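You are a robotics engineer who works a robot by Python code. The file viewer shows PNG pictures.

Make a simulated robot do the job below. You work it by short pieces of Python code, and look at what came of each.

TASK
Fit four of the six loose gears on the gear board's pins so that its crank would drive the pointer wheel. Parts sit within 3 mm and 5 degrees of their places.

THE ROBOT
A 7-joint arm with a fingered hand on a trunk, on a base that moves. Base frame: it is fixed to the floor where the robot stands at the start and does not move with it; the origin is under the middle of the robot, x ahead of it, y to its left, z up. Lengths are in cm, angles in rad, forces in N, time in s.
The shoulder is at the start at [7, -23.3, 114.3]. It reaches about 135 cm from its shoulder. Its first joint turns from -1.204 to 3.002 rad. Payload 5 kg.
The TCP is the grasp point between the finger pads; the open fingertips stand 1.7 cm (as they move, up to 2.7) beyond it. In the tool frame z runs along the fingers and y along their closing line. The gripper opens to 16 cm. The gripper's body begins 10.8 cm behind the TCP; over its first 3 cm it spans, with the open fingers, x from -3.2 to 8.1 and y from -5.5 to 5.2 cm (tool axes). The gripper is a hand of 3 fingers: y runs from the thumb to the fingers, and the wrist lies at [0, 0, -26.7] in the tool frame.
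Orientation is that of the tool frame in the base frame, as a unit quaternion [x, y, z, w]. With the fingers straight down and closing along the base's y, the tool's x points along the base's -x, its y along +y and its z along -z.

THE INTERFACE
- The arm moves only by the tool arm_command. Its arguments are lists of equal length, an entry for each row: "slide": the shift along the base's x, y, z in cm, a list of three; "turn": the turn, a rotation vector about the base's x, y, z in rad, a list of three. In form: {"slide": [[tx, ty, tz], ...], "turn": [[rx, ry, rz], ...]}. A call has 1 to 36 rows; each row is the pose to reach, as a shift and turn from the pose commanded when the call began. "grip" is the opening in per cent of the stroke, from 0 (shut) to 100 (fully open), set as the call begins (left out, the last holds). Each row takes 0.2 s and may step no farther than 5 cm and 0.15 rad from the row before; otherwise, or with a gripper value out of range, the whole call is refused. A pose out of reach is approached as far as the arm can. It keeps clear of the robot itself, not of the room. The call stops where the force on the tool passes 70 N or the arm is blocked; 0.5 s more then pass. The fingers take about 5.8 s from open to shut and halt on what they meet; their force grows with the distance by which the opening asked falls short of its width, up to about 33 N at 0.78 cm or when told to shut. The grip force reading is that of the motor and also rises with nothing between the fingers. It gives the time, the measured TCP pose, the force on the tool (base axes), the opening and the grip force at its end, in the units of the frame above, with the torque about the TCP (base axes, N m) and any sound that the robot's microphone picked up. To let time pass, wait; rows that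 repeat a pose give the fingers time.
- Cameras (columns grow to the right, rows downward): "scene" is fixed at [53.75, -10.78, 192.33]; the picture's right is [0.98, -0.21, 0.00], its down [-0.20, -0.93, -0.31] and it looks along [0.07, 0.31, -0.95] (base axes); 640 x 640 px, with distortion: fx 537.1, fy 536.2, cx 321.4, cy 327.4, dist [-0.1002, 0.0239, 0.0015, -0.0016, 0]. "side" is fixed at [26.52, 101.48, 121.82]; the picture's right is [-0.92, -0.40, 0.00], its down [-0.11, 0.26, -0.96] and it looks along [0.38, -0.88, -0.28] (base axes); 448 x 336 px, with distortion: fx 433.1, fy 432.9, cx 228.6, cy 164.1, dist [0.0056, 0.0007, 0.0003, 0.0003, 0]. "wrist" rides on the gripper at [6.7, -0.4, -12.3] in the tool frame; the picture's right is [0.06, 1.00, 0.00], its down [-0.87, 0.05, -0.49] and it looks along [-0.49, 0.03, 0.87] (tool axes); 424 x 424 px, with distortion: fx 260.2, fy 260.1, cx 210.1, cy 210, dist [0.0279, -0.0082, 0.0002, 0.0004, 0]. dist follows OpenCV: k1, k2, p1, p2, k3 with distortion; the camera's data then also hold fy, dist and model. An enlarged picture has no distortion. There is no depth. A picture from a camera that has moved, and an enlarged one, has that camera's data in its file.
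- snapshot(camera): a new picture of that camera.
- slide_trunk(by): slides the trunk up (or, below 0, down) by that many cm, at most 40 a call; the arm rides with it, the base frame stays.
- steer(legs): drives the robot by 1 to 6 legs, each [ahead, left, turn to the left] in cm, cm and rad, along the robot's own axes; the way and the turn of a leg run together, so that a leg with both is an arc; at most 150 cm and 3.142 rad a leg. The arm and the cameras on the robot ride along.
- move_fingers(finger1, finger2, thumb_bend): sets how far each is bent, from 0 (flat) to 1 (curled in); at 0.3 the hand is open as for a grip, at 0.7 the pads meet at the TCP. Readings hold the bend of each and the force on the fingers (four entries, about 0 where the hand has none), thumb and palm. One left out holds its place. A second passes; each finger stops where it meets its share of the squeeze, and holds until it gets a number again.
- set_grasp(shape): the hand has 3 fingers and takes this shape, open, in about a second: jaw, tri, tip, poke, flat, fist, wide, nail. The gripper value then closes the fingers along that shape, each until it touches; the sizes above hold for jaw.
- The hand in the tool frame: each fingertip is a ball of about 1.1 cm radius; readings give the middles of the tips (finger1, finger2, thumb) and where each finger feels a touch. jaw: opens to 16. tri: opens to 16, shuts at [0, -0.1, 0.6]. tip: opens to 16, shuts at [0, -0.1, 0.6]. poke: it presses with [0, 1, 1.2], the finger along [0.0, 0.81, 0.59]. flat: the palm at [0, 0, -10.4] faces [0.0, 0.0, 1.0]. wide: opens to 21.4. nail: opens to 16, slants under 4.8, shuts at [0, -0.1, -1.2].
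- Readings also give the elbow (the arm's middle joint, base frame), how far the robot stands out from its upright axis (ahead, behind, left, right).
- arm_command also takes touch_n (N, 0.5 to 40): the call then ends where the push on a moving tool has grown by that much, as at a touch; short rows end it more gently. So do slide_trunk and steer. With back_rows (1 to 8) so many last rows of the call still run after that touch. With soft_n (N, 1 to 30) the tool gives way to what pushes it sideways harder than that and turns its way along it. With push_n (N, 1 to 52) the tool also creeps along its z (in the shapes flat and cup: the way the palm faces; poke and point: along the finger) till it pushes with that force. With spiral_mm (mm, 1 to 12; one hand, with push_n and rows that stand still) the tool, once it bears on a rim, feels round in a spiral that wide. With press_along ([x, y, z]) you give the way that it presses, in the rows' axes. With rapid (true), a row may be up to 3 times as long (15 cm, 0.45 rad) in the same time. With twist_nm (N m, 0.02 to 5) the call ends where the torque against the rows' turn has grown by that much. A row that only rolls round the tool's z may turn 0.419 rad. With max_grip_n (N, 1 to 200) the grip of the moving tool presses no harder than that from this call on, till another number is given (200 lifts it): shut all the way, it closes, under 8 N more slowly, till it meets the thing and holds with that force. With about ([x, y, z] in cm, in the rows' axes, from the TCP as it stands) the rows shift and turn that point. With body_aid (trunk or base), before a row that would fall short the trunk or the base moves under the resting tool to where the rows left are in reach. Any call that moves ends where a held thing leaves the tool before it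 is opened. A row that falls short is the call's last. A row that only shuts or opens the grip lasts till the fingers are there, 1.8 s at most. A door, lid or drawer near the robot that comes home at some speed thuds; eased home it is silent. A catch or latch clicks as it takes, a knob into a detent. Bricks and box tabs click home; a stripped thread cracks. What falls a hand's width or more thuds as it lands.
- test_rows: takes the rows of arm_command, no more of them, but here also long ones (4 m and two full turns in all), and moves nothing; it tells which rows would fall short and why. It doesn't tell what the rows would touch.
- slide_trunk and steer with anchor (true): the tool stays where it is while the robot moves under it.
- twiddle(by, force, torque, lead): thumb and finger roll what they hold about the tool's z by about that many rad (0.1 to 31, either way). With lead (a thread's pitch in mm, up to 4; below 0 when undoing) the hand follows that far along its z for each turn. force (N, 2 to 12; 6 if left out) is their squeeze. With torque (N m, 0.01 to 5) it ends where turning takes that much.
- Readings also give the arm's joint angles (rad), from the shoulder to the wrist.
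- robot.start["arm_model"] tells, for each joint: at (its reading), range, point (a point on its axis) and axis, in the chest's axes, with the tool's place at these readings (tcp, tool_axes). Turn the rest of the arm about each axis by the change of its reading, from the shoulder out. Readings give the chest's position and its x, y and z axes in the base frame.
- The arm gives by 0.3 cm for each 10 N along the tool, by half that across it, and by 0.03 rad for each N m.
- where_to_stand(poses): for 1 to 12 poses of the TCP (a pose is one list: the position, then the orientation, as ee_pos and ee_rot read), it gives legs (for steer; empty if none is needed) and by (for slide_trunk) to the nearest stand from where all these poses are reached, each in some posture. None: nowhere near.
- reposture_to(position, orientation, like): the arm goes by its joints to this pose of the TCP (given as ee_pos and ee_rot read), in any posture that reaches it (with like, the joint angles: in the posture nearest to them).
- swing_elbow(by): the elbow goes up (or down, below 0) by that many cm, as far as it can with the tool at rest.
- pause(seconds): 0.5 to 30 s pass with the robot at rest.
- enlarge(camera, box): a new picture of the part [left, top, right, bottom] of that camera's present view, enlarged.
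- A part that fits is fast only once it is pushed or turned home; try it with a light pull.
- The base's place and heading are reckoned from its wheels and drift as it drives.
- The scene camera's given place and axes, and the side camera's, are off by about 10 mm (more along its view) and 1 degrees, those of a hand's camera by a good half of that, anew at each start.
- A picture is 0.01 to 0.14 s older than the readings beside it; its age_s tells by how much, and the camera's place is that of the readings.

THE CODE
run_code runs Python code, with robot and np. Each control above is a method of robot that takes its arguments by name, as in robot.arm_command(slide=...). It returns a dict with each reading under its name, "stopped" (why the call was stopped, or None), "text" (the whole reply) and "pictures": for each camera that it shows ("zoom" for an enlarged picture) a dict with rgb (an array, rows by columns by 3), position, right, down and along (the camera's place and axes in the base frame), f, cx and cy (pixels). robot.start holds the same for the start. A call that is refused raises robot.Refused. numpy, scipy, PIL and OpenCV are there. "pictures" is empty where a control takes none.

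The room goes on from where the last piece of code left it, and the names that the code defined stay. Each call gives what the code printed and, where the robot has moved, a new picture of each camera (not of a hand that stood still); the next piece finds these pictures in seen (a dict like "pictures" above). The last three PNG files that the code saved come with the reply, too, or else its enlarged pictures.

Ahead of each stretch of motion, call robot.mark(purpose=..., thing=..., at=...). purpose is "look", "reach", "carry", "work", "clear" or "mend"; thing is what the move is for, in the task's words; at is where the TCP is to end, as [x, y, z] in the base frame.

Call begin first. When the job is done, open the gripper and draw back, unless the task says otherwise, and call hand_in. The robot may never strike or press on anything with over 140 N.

Request:
begin()

```text
The code runs in /workdir/runs/start0.
time_s: 0.0
ee_pos: [80.44, -26.31, 97.39]
ee_rot: [0.0, 1.0, 0.0, -0.001]
ft_force: [1.1, -0.9, -0.4]
torque: [0.03, 0.01, 0.02]
gripper_width: 16.01
gripper_force: 0.1
shape: jaw
bend: [0.3, 0.3, 0.3]
finger forces: [0.0, 0.0, 0.0, 0.0, 0.0, 0.0]
fingertips: [[1.55, 9.04, 0.66], [-1.52, 8.94, 0.74], [-0.01, -9.13, 0.5]]
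joint angles: [2.091, 0.66, -1.974, 1.674, -1.463, 0.389, 0.951]
elbow: [48.05, -55.02, 136.11]
trunk travel left (down, up): [-53.3, 40.7]
robot x, y, heading: [-0.05, 0.21, 0.002]
stands out: [86.5, 28.0, 28.0, 65.3]
chest position: [0.57, -0.51, 114.23]
chest axes: [[1.0, 0.0, -0.0047], [0.0, 1.0, 0.004], [0.0047, -0.004, 1.0]]
at 0 s; pictures: scene, wrist, side
```

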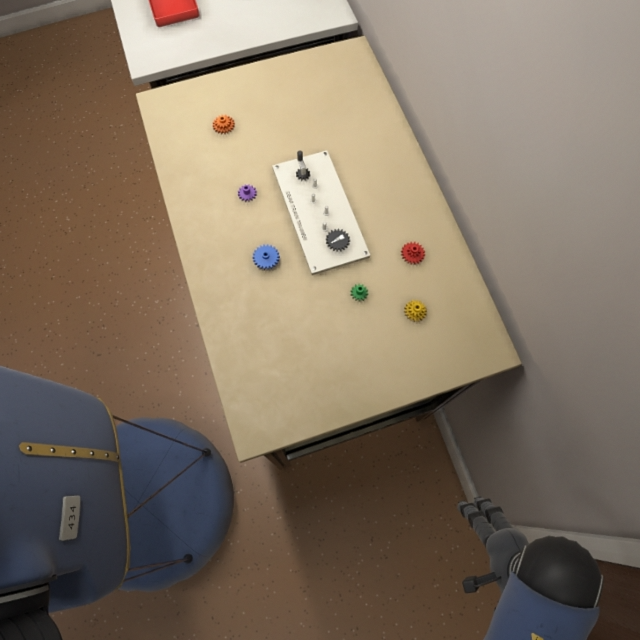

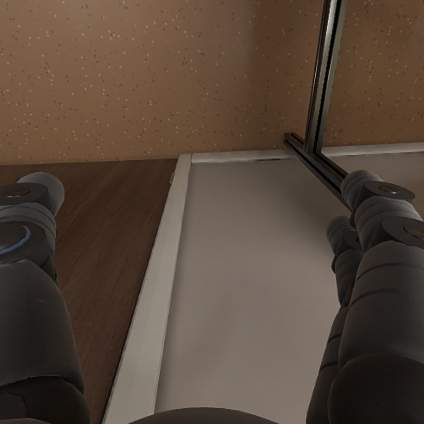

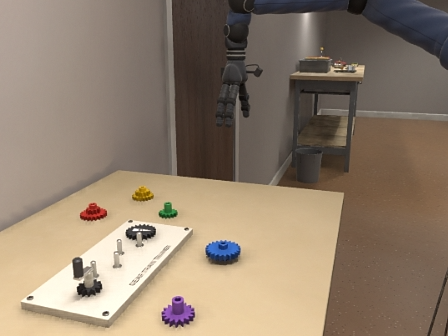

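```python
import numpy as np, cv2
from PIL import Image
print({k:v for k,v in robot.start.items() if k not in('pictures','text')})
for k,p in robot.start['pictures'].items():
    print(k,{a:b for a,b in p.items() if a!='rgb'})
r=robot.enlarge(camera='scene',box=[260,140,400,280]); z1=r['pictures']['zoom']; print({a:b for a,b in z1.items() if a!='rgb'}, z1['rgb'].shape)
Image.fromarray(z1['rgb']).save('z1.png')
r=robot.enlarge(camera='side',box=[10,190,200,330]); z2=r['pictures']['zoom']; print({a:b for a,b in z2.items() if a!='rgb'}, z2['rgb'].shape)
Image.fromarray(z2['rgb']).save('z2.png')
print(r['text'])
```

```text
{'stopped': None, 'time_s': 0.0, 'ee_pos': [80.44, -26.31, 97.39], 'ee_rot': [0.0, 1.0, 0.0, -0.001], 'ft_force': [1.1, -0.9, -0.4], 'torque': [0.03, 0.01, 0.02], 'gripper_width': 16.01, 'gripper_force': 0.1, 'shape': 'jaw', 'bend': [0.3, 0.3, 0.3], 'finger forces': [0.0, 0.0, 0.0, 0.0, 0.0, 0.0], 'fingertips': [[1.55, 9.04, 0.66], [-1.52, 8.94, 0.74], [-0.01, -9.13, 0.5]], 'joint angles': [2.091, 0.66, -1.974, 1.674, -1.463, 0.389, 0.951], 'elbow': [48.05, -55.02, 136.11], 'trunk travel left (down, up)': [-53.3, 40.7], 'robot x, y, heading': [-0.05, 0.21, 0.002], 'stands out': [86.5, 28.0, 28.0, 65.3], 'chest position': [0.57, -0.51, 114.23], 'chest axes': [[1.0, 0.0, -0.0047], [0.0, 1.0, 0.004], [0.0047, -0.004, 1.0]], 'arm_model': {'at': [2.0909, 0.66026, -1.97414, 1.6729, -1.46293, 0.38973, 0.95155], 'range': [[-1.15192, 2.96706], [-0.40143, 2.56563], [-2.56563, 2.56563], [0.03491, 2.51327], [-1.46608, 1.46608], [-2.00713, 2.00713], [-3.00197, 3.00197]], 'point': [[6.46, -14.07, 0.14], [6.46, -22.87, 0.18], [17.98, -33.17, 6.89], [47.43, -54.48, 22.31], [76.2, -23.21, 19.53], [79.19, -25.35, 10.86], [79.23, -25.39, 5.36]], 'axis': [[0.0, -1.0, 0.004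], [0.5011, -0.0035, -0.8654], [0.6835, -0.6117, 0.3982], [-0.2525, 0.3137, 0.9153], [0.7498, -0.5345, 0.39], [0.5808, 0.814, -0.001], [0.0083, -0.0072, -0.9999]], 'slides': [False, False, False, False, False, False, False], 'tcp': [79.41, -25.54, -15.81], 'tool_axes': [[-1.0, 0.0005, -0.0084], [0.0006, 1.0, -0.0072], [0.0083, -0.0072, -0.9999]]}}
scene {'position': array([ 53.75, -10.78, 192.33]), 'right': array([ 0.9773, -0.2121,  0.    ]), 'down': array([-0.2014, -0.928 , -0.3133]), 'along': array([ 0.0665,  0.3062, -0.9496]), 'f': 537.1, 'cx': 321.4, 'cy': 327.4, 'fy': 536.2, 'dist': array([-0.1002,  0.0239,  0.0015, -0.0016,  0.    ]), 'model': 'radial', 'age_s': 0.047}
wrist {'position': array([ 73.49, -26.62, 109.86]), 'right': array([-0.0614,  0.9981,  0.0016]), 'down': array([0.8699, 0.0526, 0.4904]), 'along': array([ 0.4893,  0.0315, -0.8715]), 'f': 260.2, 'cx': 210.1, 'cy': 210.0, 'fy': 260.1, 'dist': array([ 0.0279, -0.0082,  0.0002,  0.0004,  0.    ]), 'model': 'radial', 'age_s': 0.027}
side {'position': array([ 26.52, 101.48, 121.82]), 'right': array([-0.9173, -0.3981,  0.    ]), 'down': array([-0.1134,  0.2612, -0.9586]), 'along': array([ 0.3816, -0.8794, -0.2847]), 'f': 433.1, 'cx': 228.6, 'cy': 164.1, 'fy': 432.9, 'dist': array([0.0056, 0.0007, 0.0003, 0.0003, 0.    ]), 'model': 'radial', 'age_s': 0.02}
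{'position': array([ 53.75, -10.78, 192.33]), 'right': array([ 0.9773, -0.2121,  0.    ]), 'down': array([-0.2014, -0.928 , -0.3133]), 'along': array([ 0.0665,  0.3062, -0.9496]), 'f': 2397.5, 'cx': 280.0, 'cy': 852.1, 'age_s': 0.047} (640, 640, 3)
{'position': array([ 26.52, 101.48, 121.82]), 'right': array([-0.9173, -0.3981,  0.    ]), 'down': array([-0.1134,  0.2612, -0.9586]), 'along': array([ 0.3816, -0.8794, -0.2847]), 'f': 1022.5, 'cx': 515.4, 'cy': -59.9, 'age_s': 0.02} (333, 448, 3)
2.36 times; it has an f, cx and cy of its own
at 0 s; pictures: z1.png, z2.png
```

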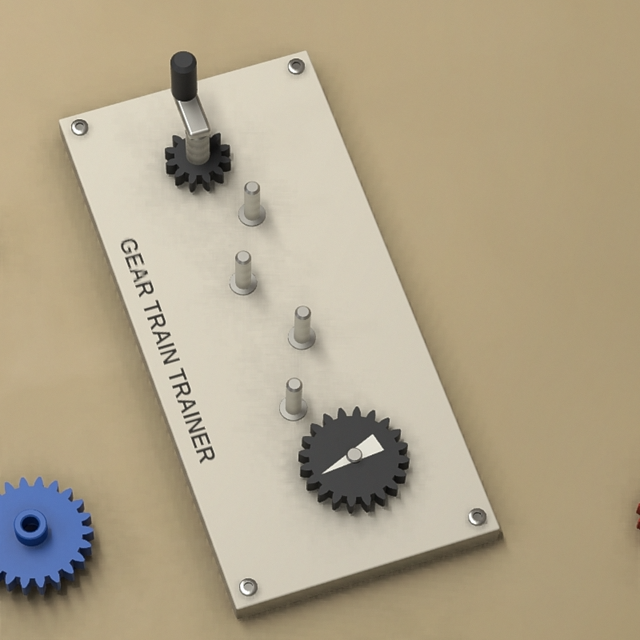

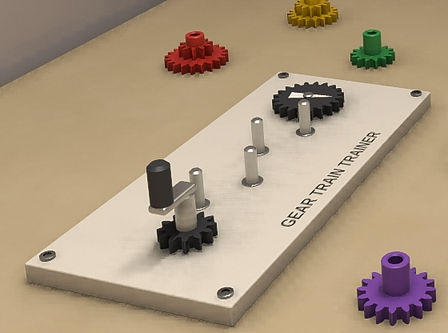

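```python
gp={'orange':(223,124),'purple':(247,192),'blue':(266,257),'green':(359,292),'red':(413,252),'yellow':(415,310)}
Z={}
for k,(u,v) in gp.items():
    h=20
    Z[k]=robot.enlarge(camera='scene',box=[u-h,v-h,u+h,v+h])['pictures']['zoom']
    print(k,Z[k]['rgb'].shape,Z[k]['f'])
ims=[cv2.resize(Z[k]['rgb'],(480,480),interpolation=cv2.INTER_CUBIC) for k in gp]
Image.fromarray(np.vstack([np.hstack(ims[:3]),np.hstack(ims[3:])])).save('g.png')
sp={'purple':(178,311),'blue':(223,250),'green':(168,210),'red':(93,212),'yellow':(143,193),'ptr':(141,232)}
S={}
for k,(u,v) in sp.items():
    h=24
    S[k]=robot.enlarge(camera='side',box=[u-h,v-h,u+h,v+h])['pictures']['zoom']
    print(k,S[k]['rgb'].shape,S[k]['f'])
ims=[cv2.resize(S[k]['rgb'],(480,480),interpolation=cv2.INTER_CUBIC) for k in sp]
Image.fromarray(np.vstack([np.hstack(ims[:3]),np.hstack(ims[3:])])).save('s.png')
```

```text
orange (640, 640, 3) 7768.0
purple (640, 640, 3) 7768.0
blue (640, 640, 3) 7768.0
green (640, 640, 3) 7768.0
red (640, 640, 3) 7768.0
yellow (640, 640, 3) 7768.0
purple (333, 448, 3) 3011.8
blue (333, 448, 3) 3006.6
green (333, 448, 3) 3001.3
red (333, 448, 3) 3001.3
yellow (333, 448, 3) 3001.3
ptr (333, 448, 3) 3006.6
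at 0 s; pictures: g.png, s.png
```

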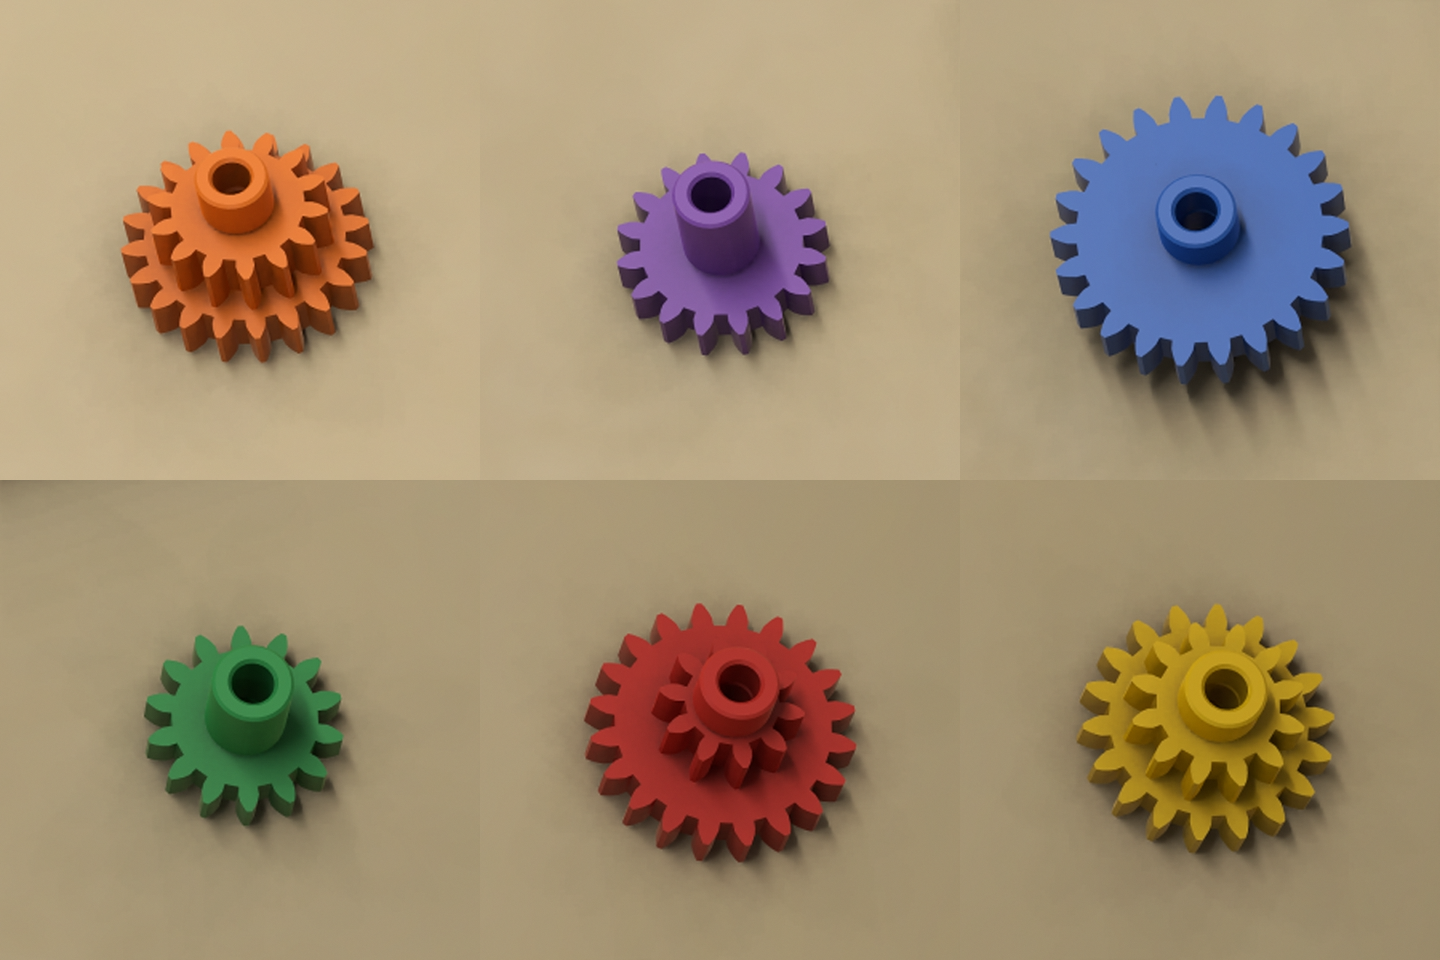

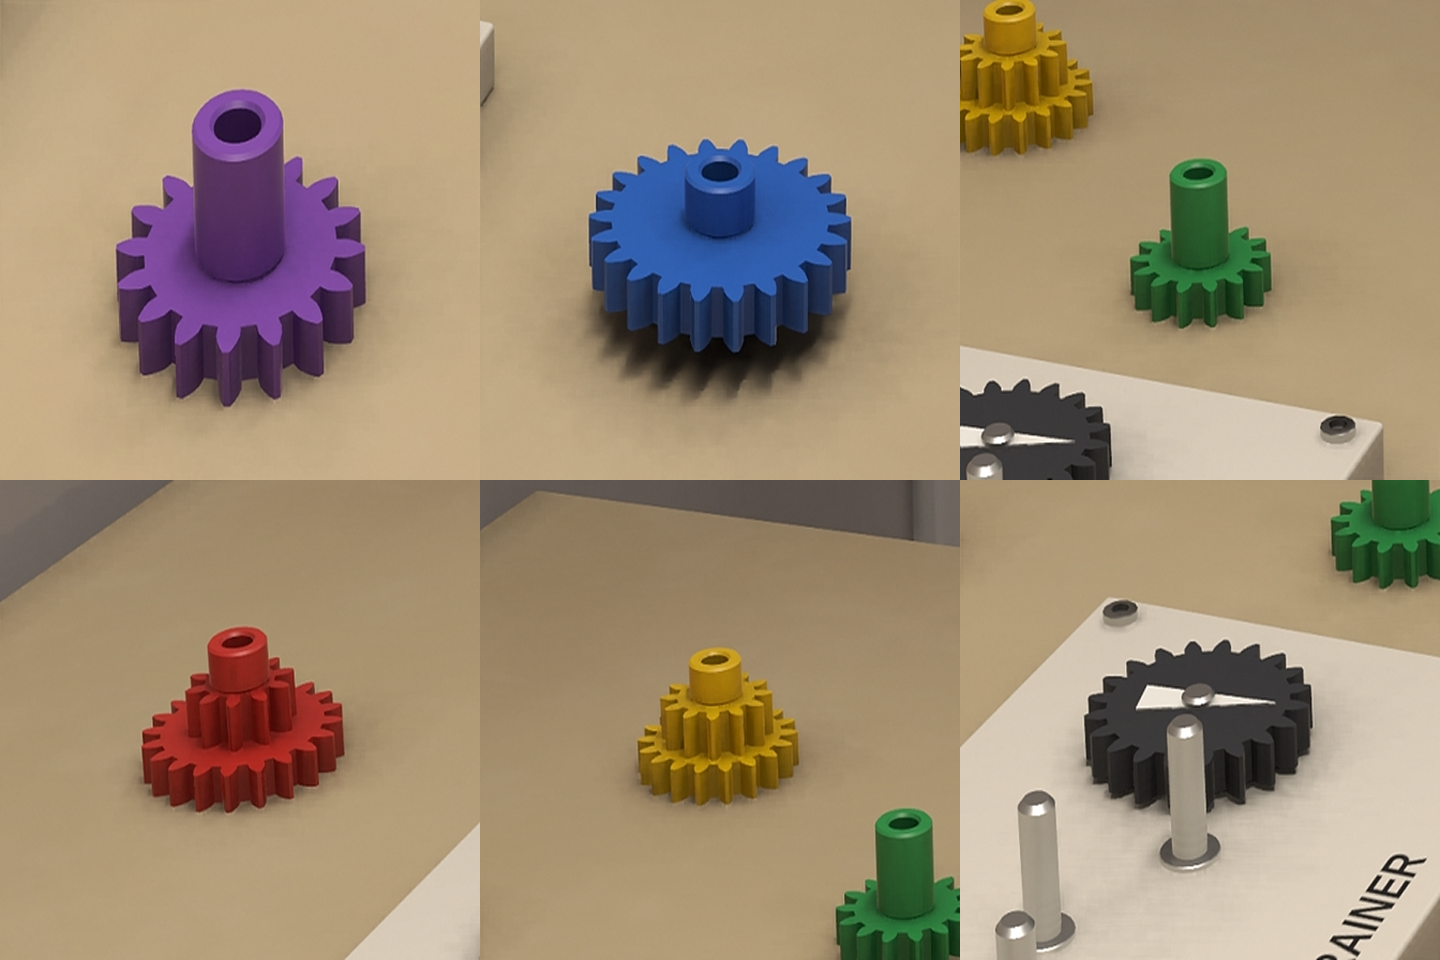

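```python
def zoom(cam,box): return robot.enlarge(camera=cam,box=box)['pictures']['zoom']
A1=zoom('scene',[280,145,340,205]); A2=zoom('scene',[302,198,362,258])
Image.fromarray(np.hstack([A1['rgb'],A2['rgb']])).save('a.png')
B1=zoom('side',[62,246,134,300]); B2=zoom('side',[102,218,174,272])
print(B1['rgb'].shape,B2['rgb'].shape)
Image.fromarray(np.hstack([cv2.resize(b['rgb'],None,fx=2,fy=2,interpolation=cv2.INTER_CUBIC) for b in (B1,B2)])).save('b.png')
```

```text
(333, 448, 3) (333, 448, 3)
at 0 s; pictures: a.png, b.png
```

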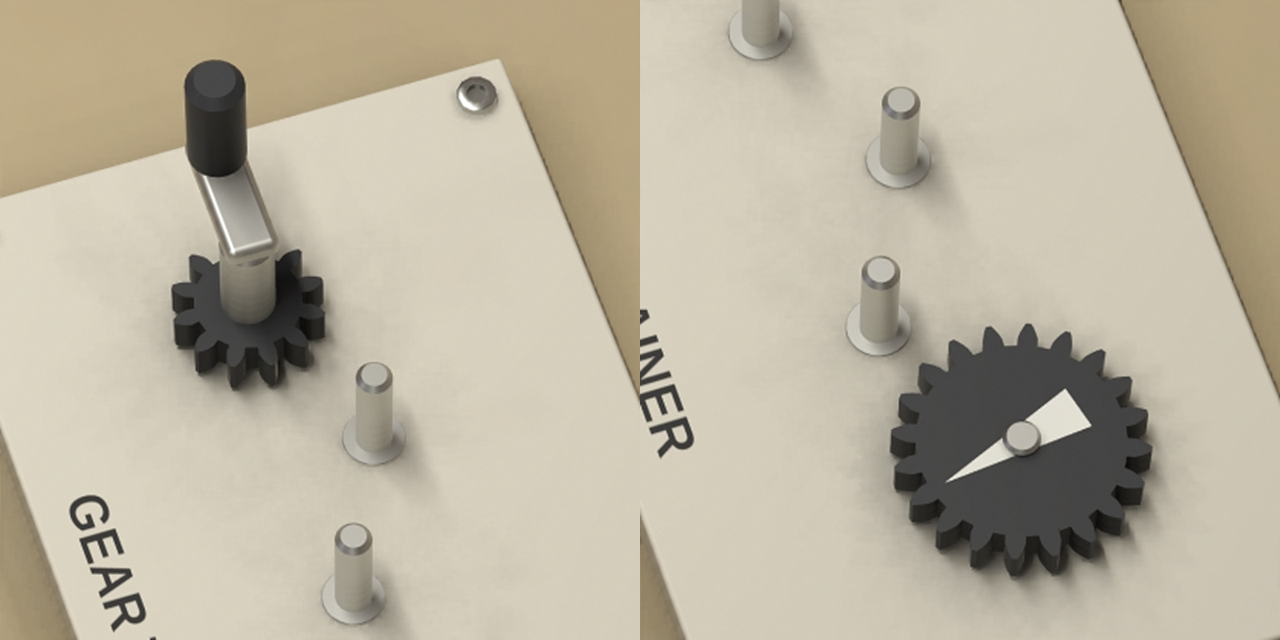

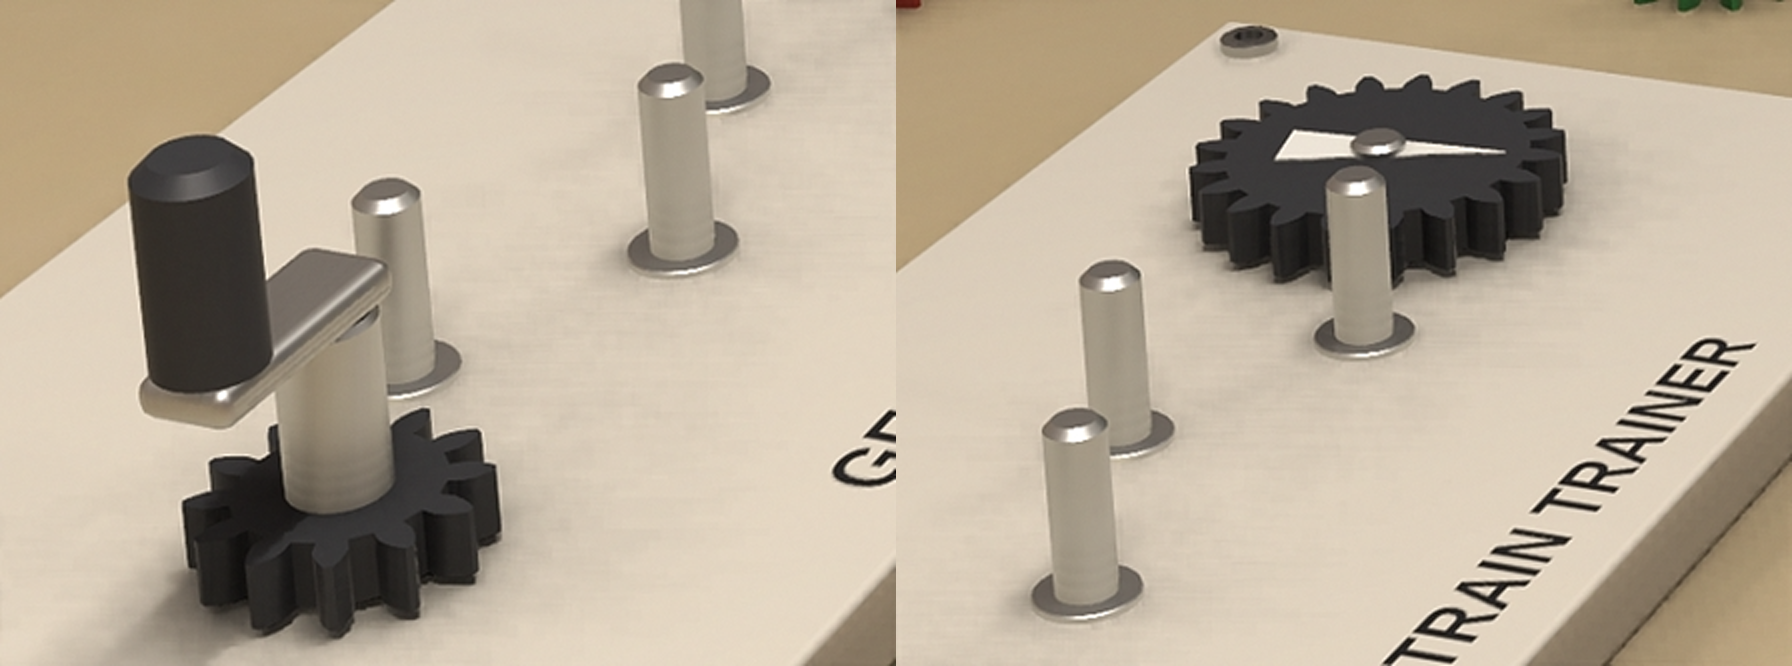

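```python
def ray(p,u,v):
    fx=p['f']; fy=p.get('fy',fx)
    if 'dist' in p and p['dist'] is not None:
        K=np.array([[fx,0,p['cx']],[0,fy,p['cy']],[0,0,1.]])
        x,y=cv2.undistortPoints(np.array([[[u,v]]],float),K,np.array(p['dist'],float))[0,0]
    else: x,y=(u-p['cx'])/fx,(v-p['cy'])/fy
    d=np.array(p['along'])+x*np.array(p['right'])+y*np.array(p['down'])
    return np.array(p['position'],float),d/np.linalg.norm(d)
def tri(rs):
    A=np.zeros((3,3));b=np.zeros(3)
    for o,d in rs:
        M=np.eye(3)-np.outer(d,d);A+=M;b+=M@o
    X=np.linalg.solve(A,b)
    return X,[np.linalg.norm(np.cross(X-o,d)) for o,d in rs]
def onz(p,u,v,z):
    o,d=ray(p,u,v); return o+d*(z-o[2])/d[2]
def proj(p,X):
    X=np.atleast_2d(X)-np.array(p['position'])
    x=X@np.array(p['right']);y=X@np.array(p['down']);z=X@np.array(p['along'])
    x=x/z;y=y/z
    if 'dist' in p and p['dist'] is not None:
        k1,k2,p1,p2,k3=p['dist'];r2=x*x+y*y;g=1+k1*r2+k2*r2**2+k3*r2**3
        x,y=x*g+2*p1*x*y+p2*(r2+2*x*x),y*g+p1*(r2+2*y*y)+2*p2*x*y
    return np.stack([p['f']*x+p['cx'],p.get('fy',p['f'])*y+p['cy']],1)
s=640/480; sx=448/480; sy=333/480
obs={
'p1top':((A1,374,375),(B1,386/2,188/2)),
'p2top':((A1,353.5,536),(B1,671/2,73/2)),
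'p3top':((A2,901-640,100),(B2,(1110-896)/2,270/2)),
'p4top':((A2,881-640,269.5),(B2,(1356-896)/2,175/2)),
'p2base':((A1,353,595),(B1,683/2,248/2)),
'p3base':((A2,898-640,159),(B2,(1120-896)/2,432/2)),
'p4base':((A2,878-640,326),(B2,(1364-896)/2,332/2)),
'ptr':((A2,1022-640,436),(B2,(1378-896)/2,138/2)),
'knob':((A1,214,80),(B1,190/2,155/2)),
'purple':((Z['purple'],(711-480)*s,193*s),(S['purple'],237*sx,122*sy)),
'blue':((Z['blue'],(1196-960)*s,209*s),(S['blue'],(720-480)*sx,169*sy)),
'green':((Z['green'],252*s,(682-480)*s),(S['green'],(1198-960)*sx,172*sy)),
'red':((Z['red'],(739-480)*s,(681-480)*s),(S['red'],238*sx,(640-480)*sy)),
'yellow':((Z['yellow'],(1225-960)*s,(686-480)*s),(S['yellow'],(715-480)*sx,(659-480)*sy)),
's1':((z1,79.5,127),(z2,225,292)),
's2':((z1,296,66),(z2,47,255)),
's3':((z1,477,516),(z2,283.5,75)),
's4':((z1,248,586.5),(z2,416,92.5)),
}
P={}
for k,o in obs.items():
    X,e=tri([ray(*a) for a in o]);P[k]=X;print(k,X.round(2),np.round(e,2))
```

```text
p1top [67.29 56.82 89.74] [0.4 0.4]
p2top [66.04 53.04 89.7 ] [0.39 0.39]
p3top [68.24 49.43 89.66] [0.38 0.38]
p4top [66.99 45.65 89.63] [0.36 0.36]
p2base [66.02 53.11 87.29] [0.39 0.39]
p3base [68.23 49.46 87.28] [0.4 0.4]
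p4base [66.97 45.68 87.25] [0.39 0.39]
ptr [69.19 42.04 88.22] [0.37 0.37]
knob [65.01 62.19 93.39] [0.39 0.39]
purple [51.89 58.8  88.67] [0.4 0.4]
blue [53.19 41.52 88.52] [0.34 0.34]
green [71.09 29.58 88.4 ] [0.36 0.36]
red [84.86 36.27 88.45] [0.39 0.39]
yellow [81.76 23.12 88.35] [0.35 0.35]
s1 [59.72 63.66 87.48] [0.43 0.43]
s2 [71.33 64.98 87.49] [0.44 0.44]
s3 [74.39 38.05 87.22] [0.37 0.37]
s4 [62.79 36.7  87.26] [0.37 0.37]
at 0 s; pictures: none, as the robot has not moved
```

```python
def rect(p,c,z,half=3.5,n=560):
    xs=np.linspace(-half,half,n)
    X,Y=np.meshgrid(c[0]+xs,c[1]-xs)
    uv=proj(p,np.stack([X.ravel(),Y.ravel(),np.full(X.size,z)],1)).astype(np.float32)
    return cv2.remap(p['rgb'],uv[:,0].reshape(n,n),uv[:,1].reshape(n,n),cv2.INTER_CUBIC)
cr=onz(A1,248,300,88.2); print(cr, np.linalg.norm(cr[:2]-onz(A1,374,375,89.9)[:2]))
H=zoom('side',[190,55,290,130])
Image.fromarray(cv2.resize(H['rgb'],None,fx=2.5,fy=2.5,interpolation=cv2.INTER_CUBIC)).save('h.png')
H2=zoom('scene',[440,485,550,595])
Image.fromarray(H2['rgb']).save('h2.png')
Image.fromarray(np.hstack([rect(A1,onz(A1,248,300,88.4),88.4),rect(A2,onz(A2,382,438,88.4),88.4)])).save('r.png')
from scipy.spatial.transform import Rotation as Rot
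R0=Rot.from_quat([0,1,0,0])
def qyaw(a): return (Rot.from_rotvec([0,0,np.radians(a)])*R0).as_quat().tolist()
for yaw in (-90,-45,0,45,90,135,180):
    poses=[[*P[k][:2],z,*qyaw(yaw)] for k in('green','yellow','red','blue','p1top','p4top') for z in (89,100)]
    print(yaw,robot.where_to_stand(poses=[[float(x) for x in p] for p in poses])['text'])
```

```text
[64.85764664 59.98341149 88.2       ] 4.115279026365048
-90 legs: [[0.0, 15.0, 0.0], [0.0, 0.0, 0.262]]
by: 0.0
-45 legs: [[7.5, 15.0, 0.0]]
by: 0.0
0 legs: [[7.5, 15.0, 0.0]]
by: 0.0
45 legs: [[7.5, 15.0, 0.0]]
by: 0.0
90 legs: [[7.5, 15.0, 0.0]]
by: 0.0
135 legs: [[7.5, 15.0, 0.0]]
by: 0.0
180 legs: [[7.5, 7.5, 0.0], [0.0, 0.0, 0.262]]
by: 0.0
at 0 s; pictures: scene, wrist, side, h.png, h2.png, r.png
```

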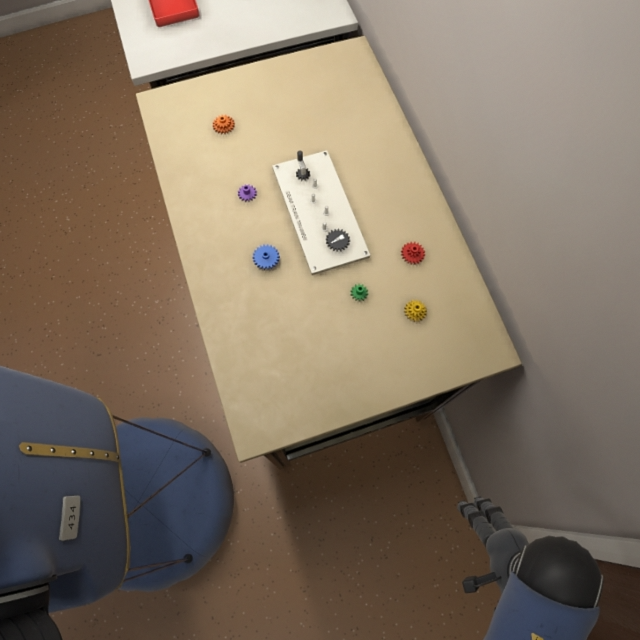

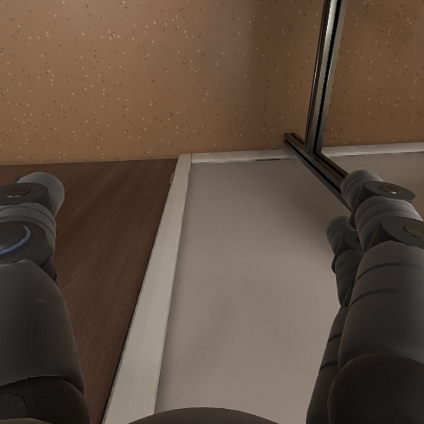

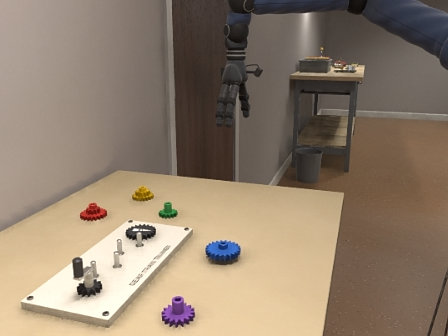

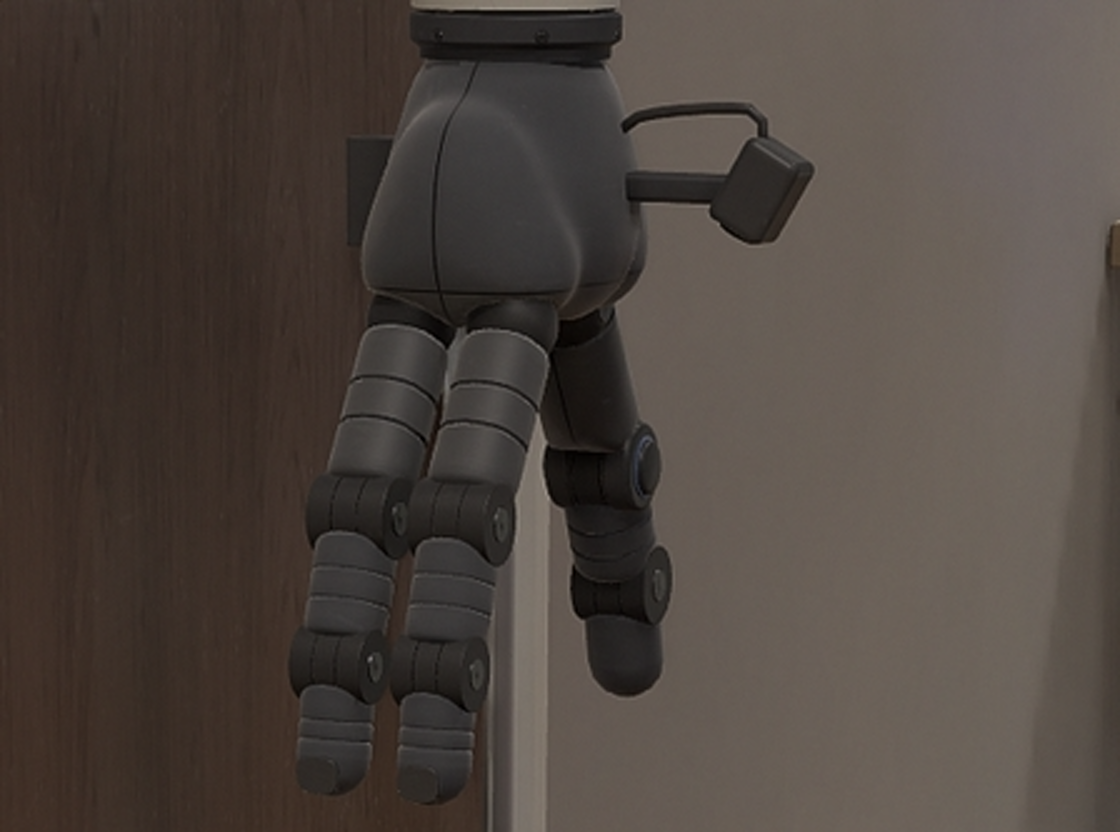

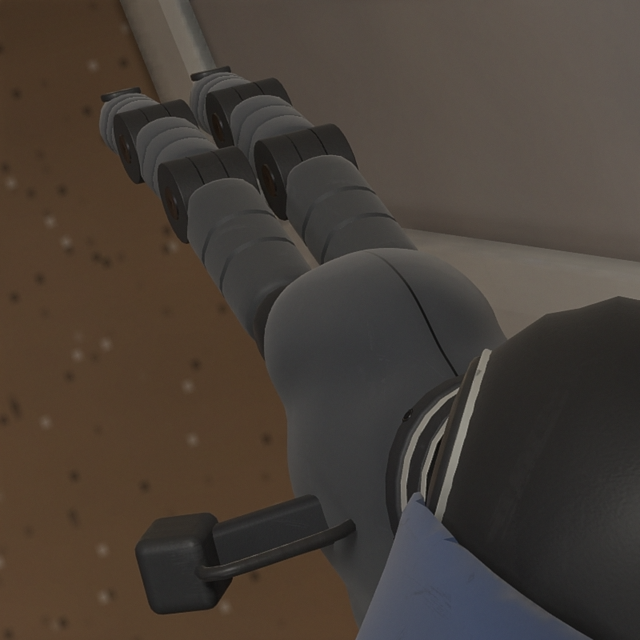

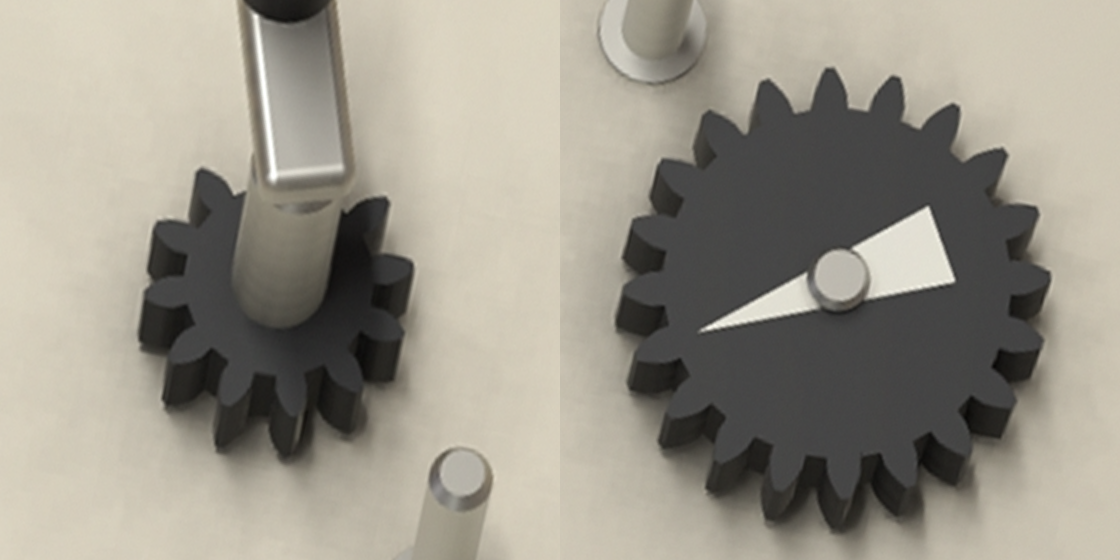

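```python
tops={'orange':(231*s,176*s),'purple':((711-480)*s,193*s),'blue':((1196-960)*s,209*s),'green':(252*s,202*s),'red':(259*s,201*s),'yellow':(265*s,206*s)}
rows=[]
for dz in (2.0,0.9):
    row=[]
    for k in ('green','yellow','red','blue'):
        c=onz(Z[k],*tops[k],88.5)
        im=rect(Z[k],c,88.5-dz,3.3,440).copy()
        cv2.drawMarker(im,(220,220),(255,255,255),cv2.MARKER_CROSS,10,1)
        N={'green':(14,0),'yellow':(18,12),'red':(20,10),'blue':(0,22)}[k][0 if dz>1.5 else 1]
        if N: cv2.circle(im,(220,220),int(round((N*.125+.2)*440/6.6)),(255,255,255),1)
        row.append(im)
    rows.append(np.hstack(row))
Image.fromarray(np.vstack(rows)).save('r.png')
S2={}
for k,(u,v) in {'blue':(223,251),'red':(93,212),'yellow':(143,193),'green':(168,210)}.items():
    S2[k]=zoom('side',[u-20,v-15,u+20,v+15]); print(k,S2[k]['f'],S2[k]['rgb'].shape, np.linalg.norm(P[k]-S2[k]['position']))
ims=[]
for k in S2:
    im=cv2.resize(S2[k]['rgb'],None,fx=2,fy=2,interpolation=cv2.INTER_CUBIC); ims.append(im)
Image.fromarray(np.vstack([np.hstack(ims[:2]),np.hstack(ims[2:])])).save('s.png')
sc=robot.start['pictures']['scene']
for uv in [(239,460),(136,93),(362,37),(522,365)]: print(onz(sc,*uv,85.5).round(1))
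```

```text
blue 4815.4 (333, 448, 3) 73.58841612546415
red 4802.1 (333, 448, 3) 93.64946049705699
yellow 4802.1 (333, 448, 3) 101.55124576988656
green 4802.1 (333, 448, 3) 90.9556159299785
[39.8  0.4 85.5]
[28.6 95.1 85.5]
[ 89.1 100.8  85.5]
[100.3   6.8  85.5]
at 0 s; pictures: r.png, s.png
```

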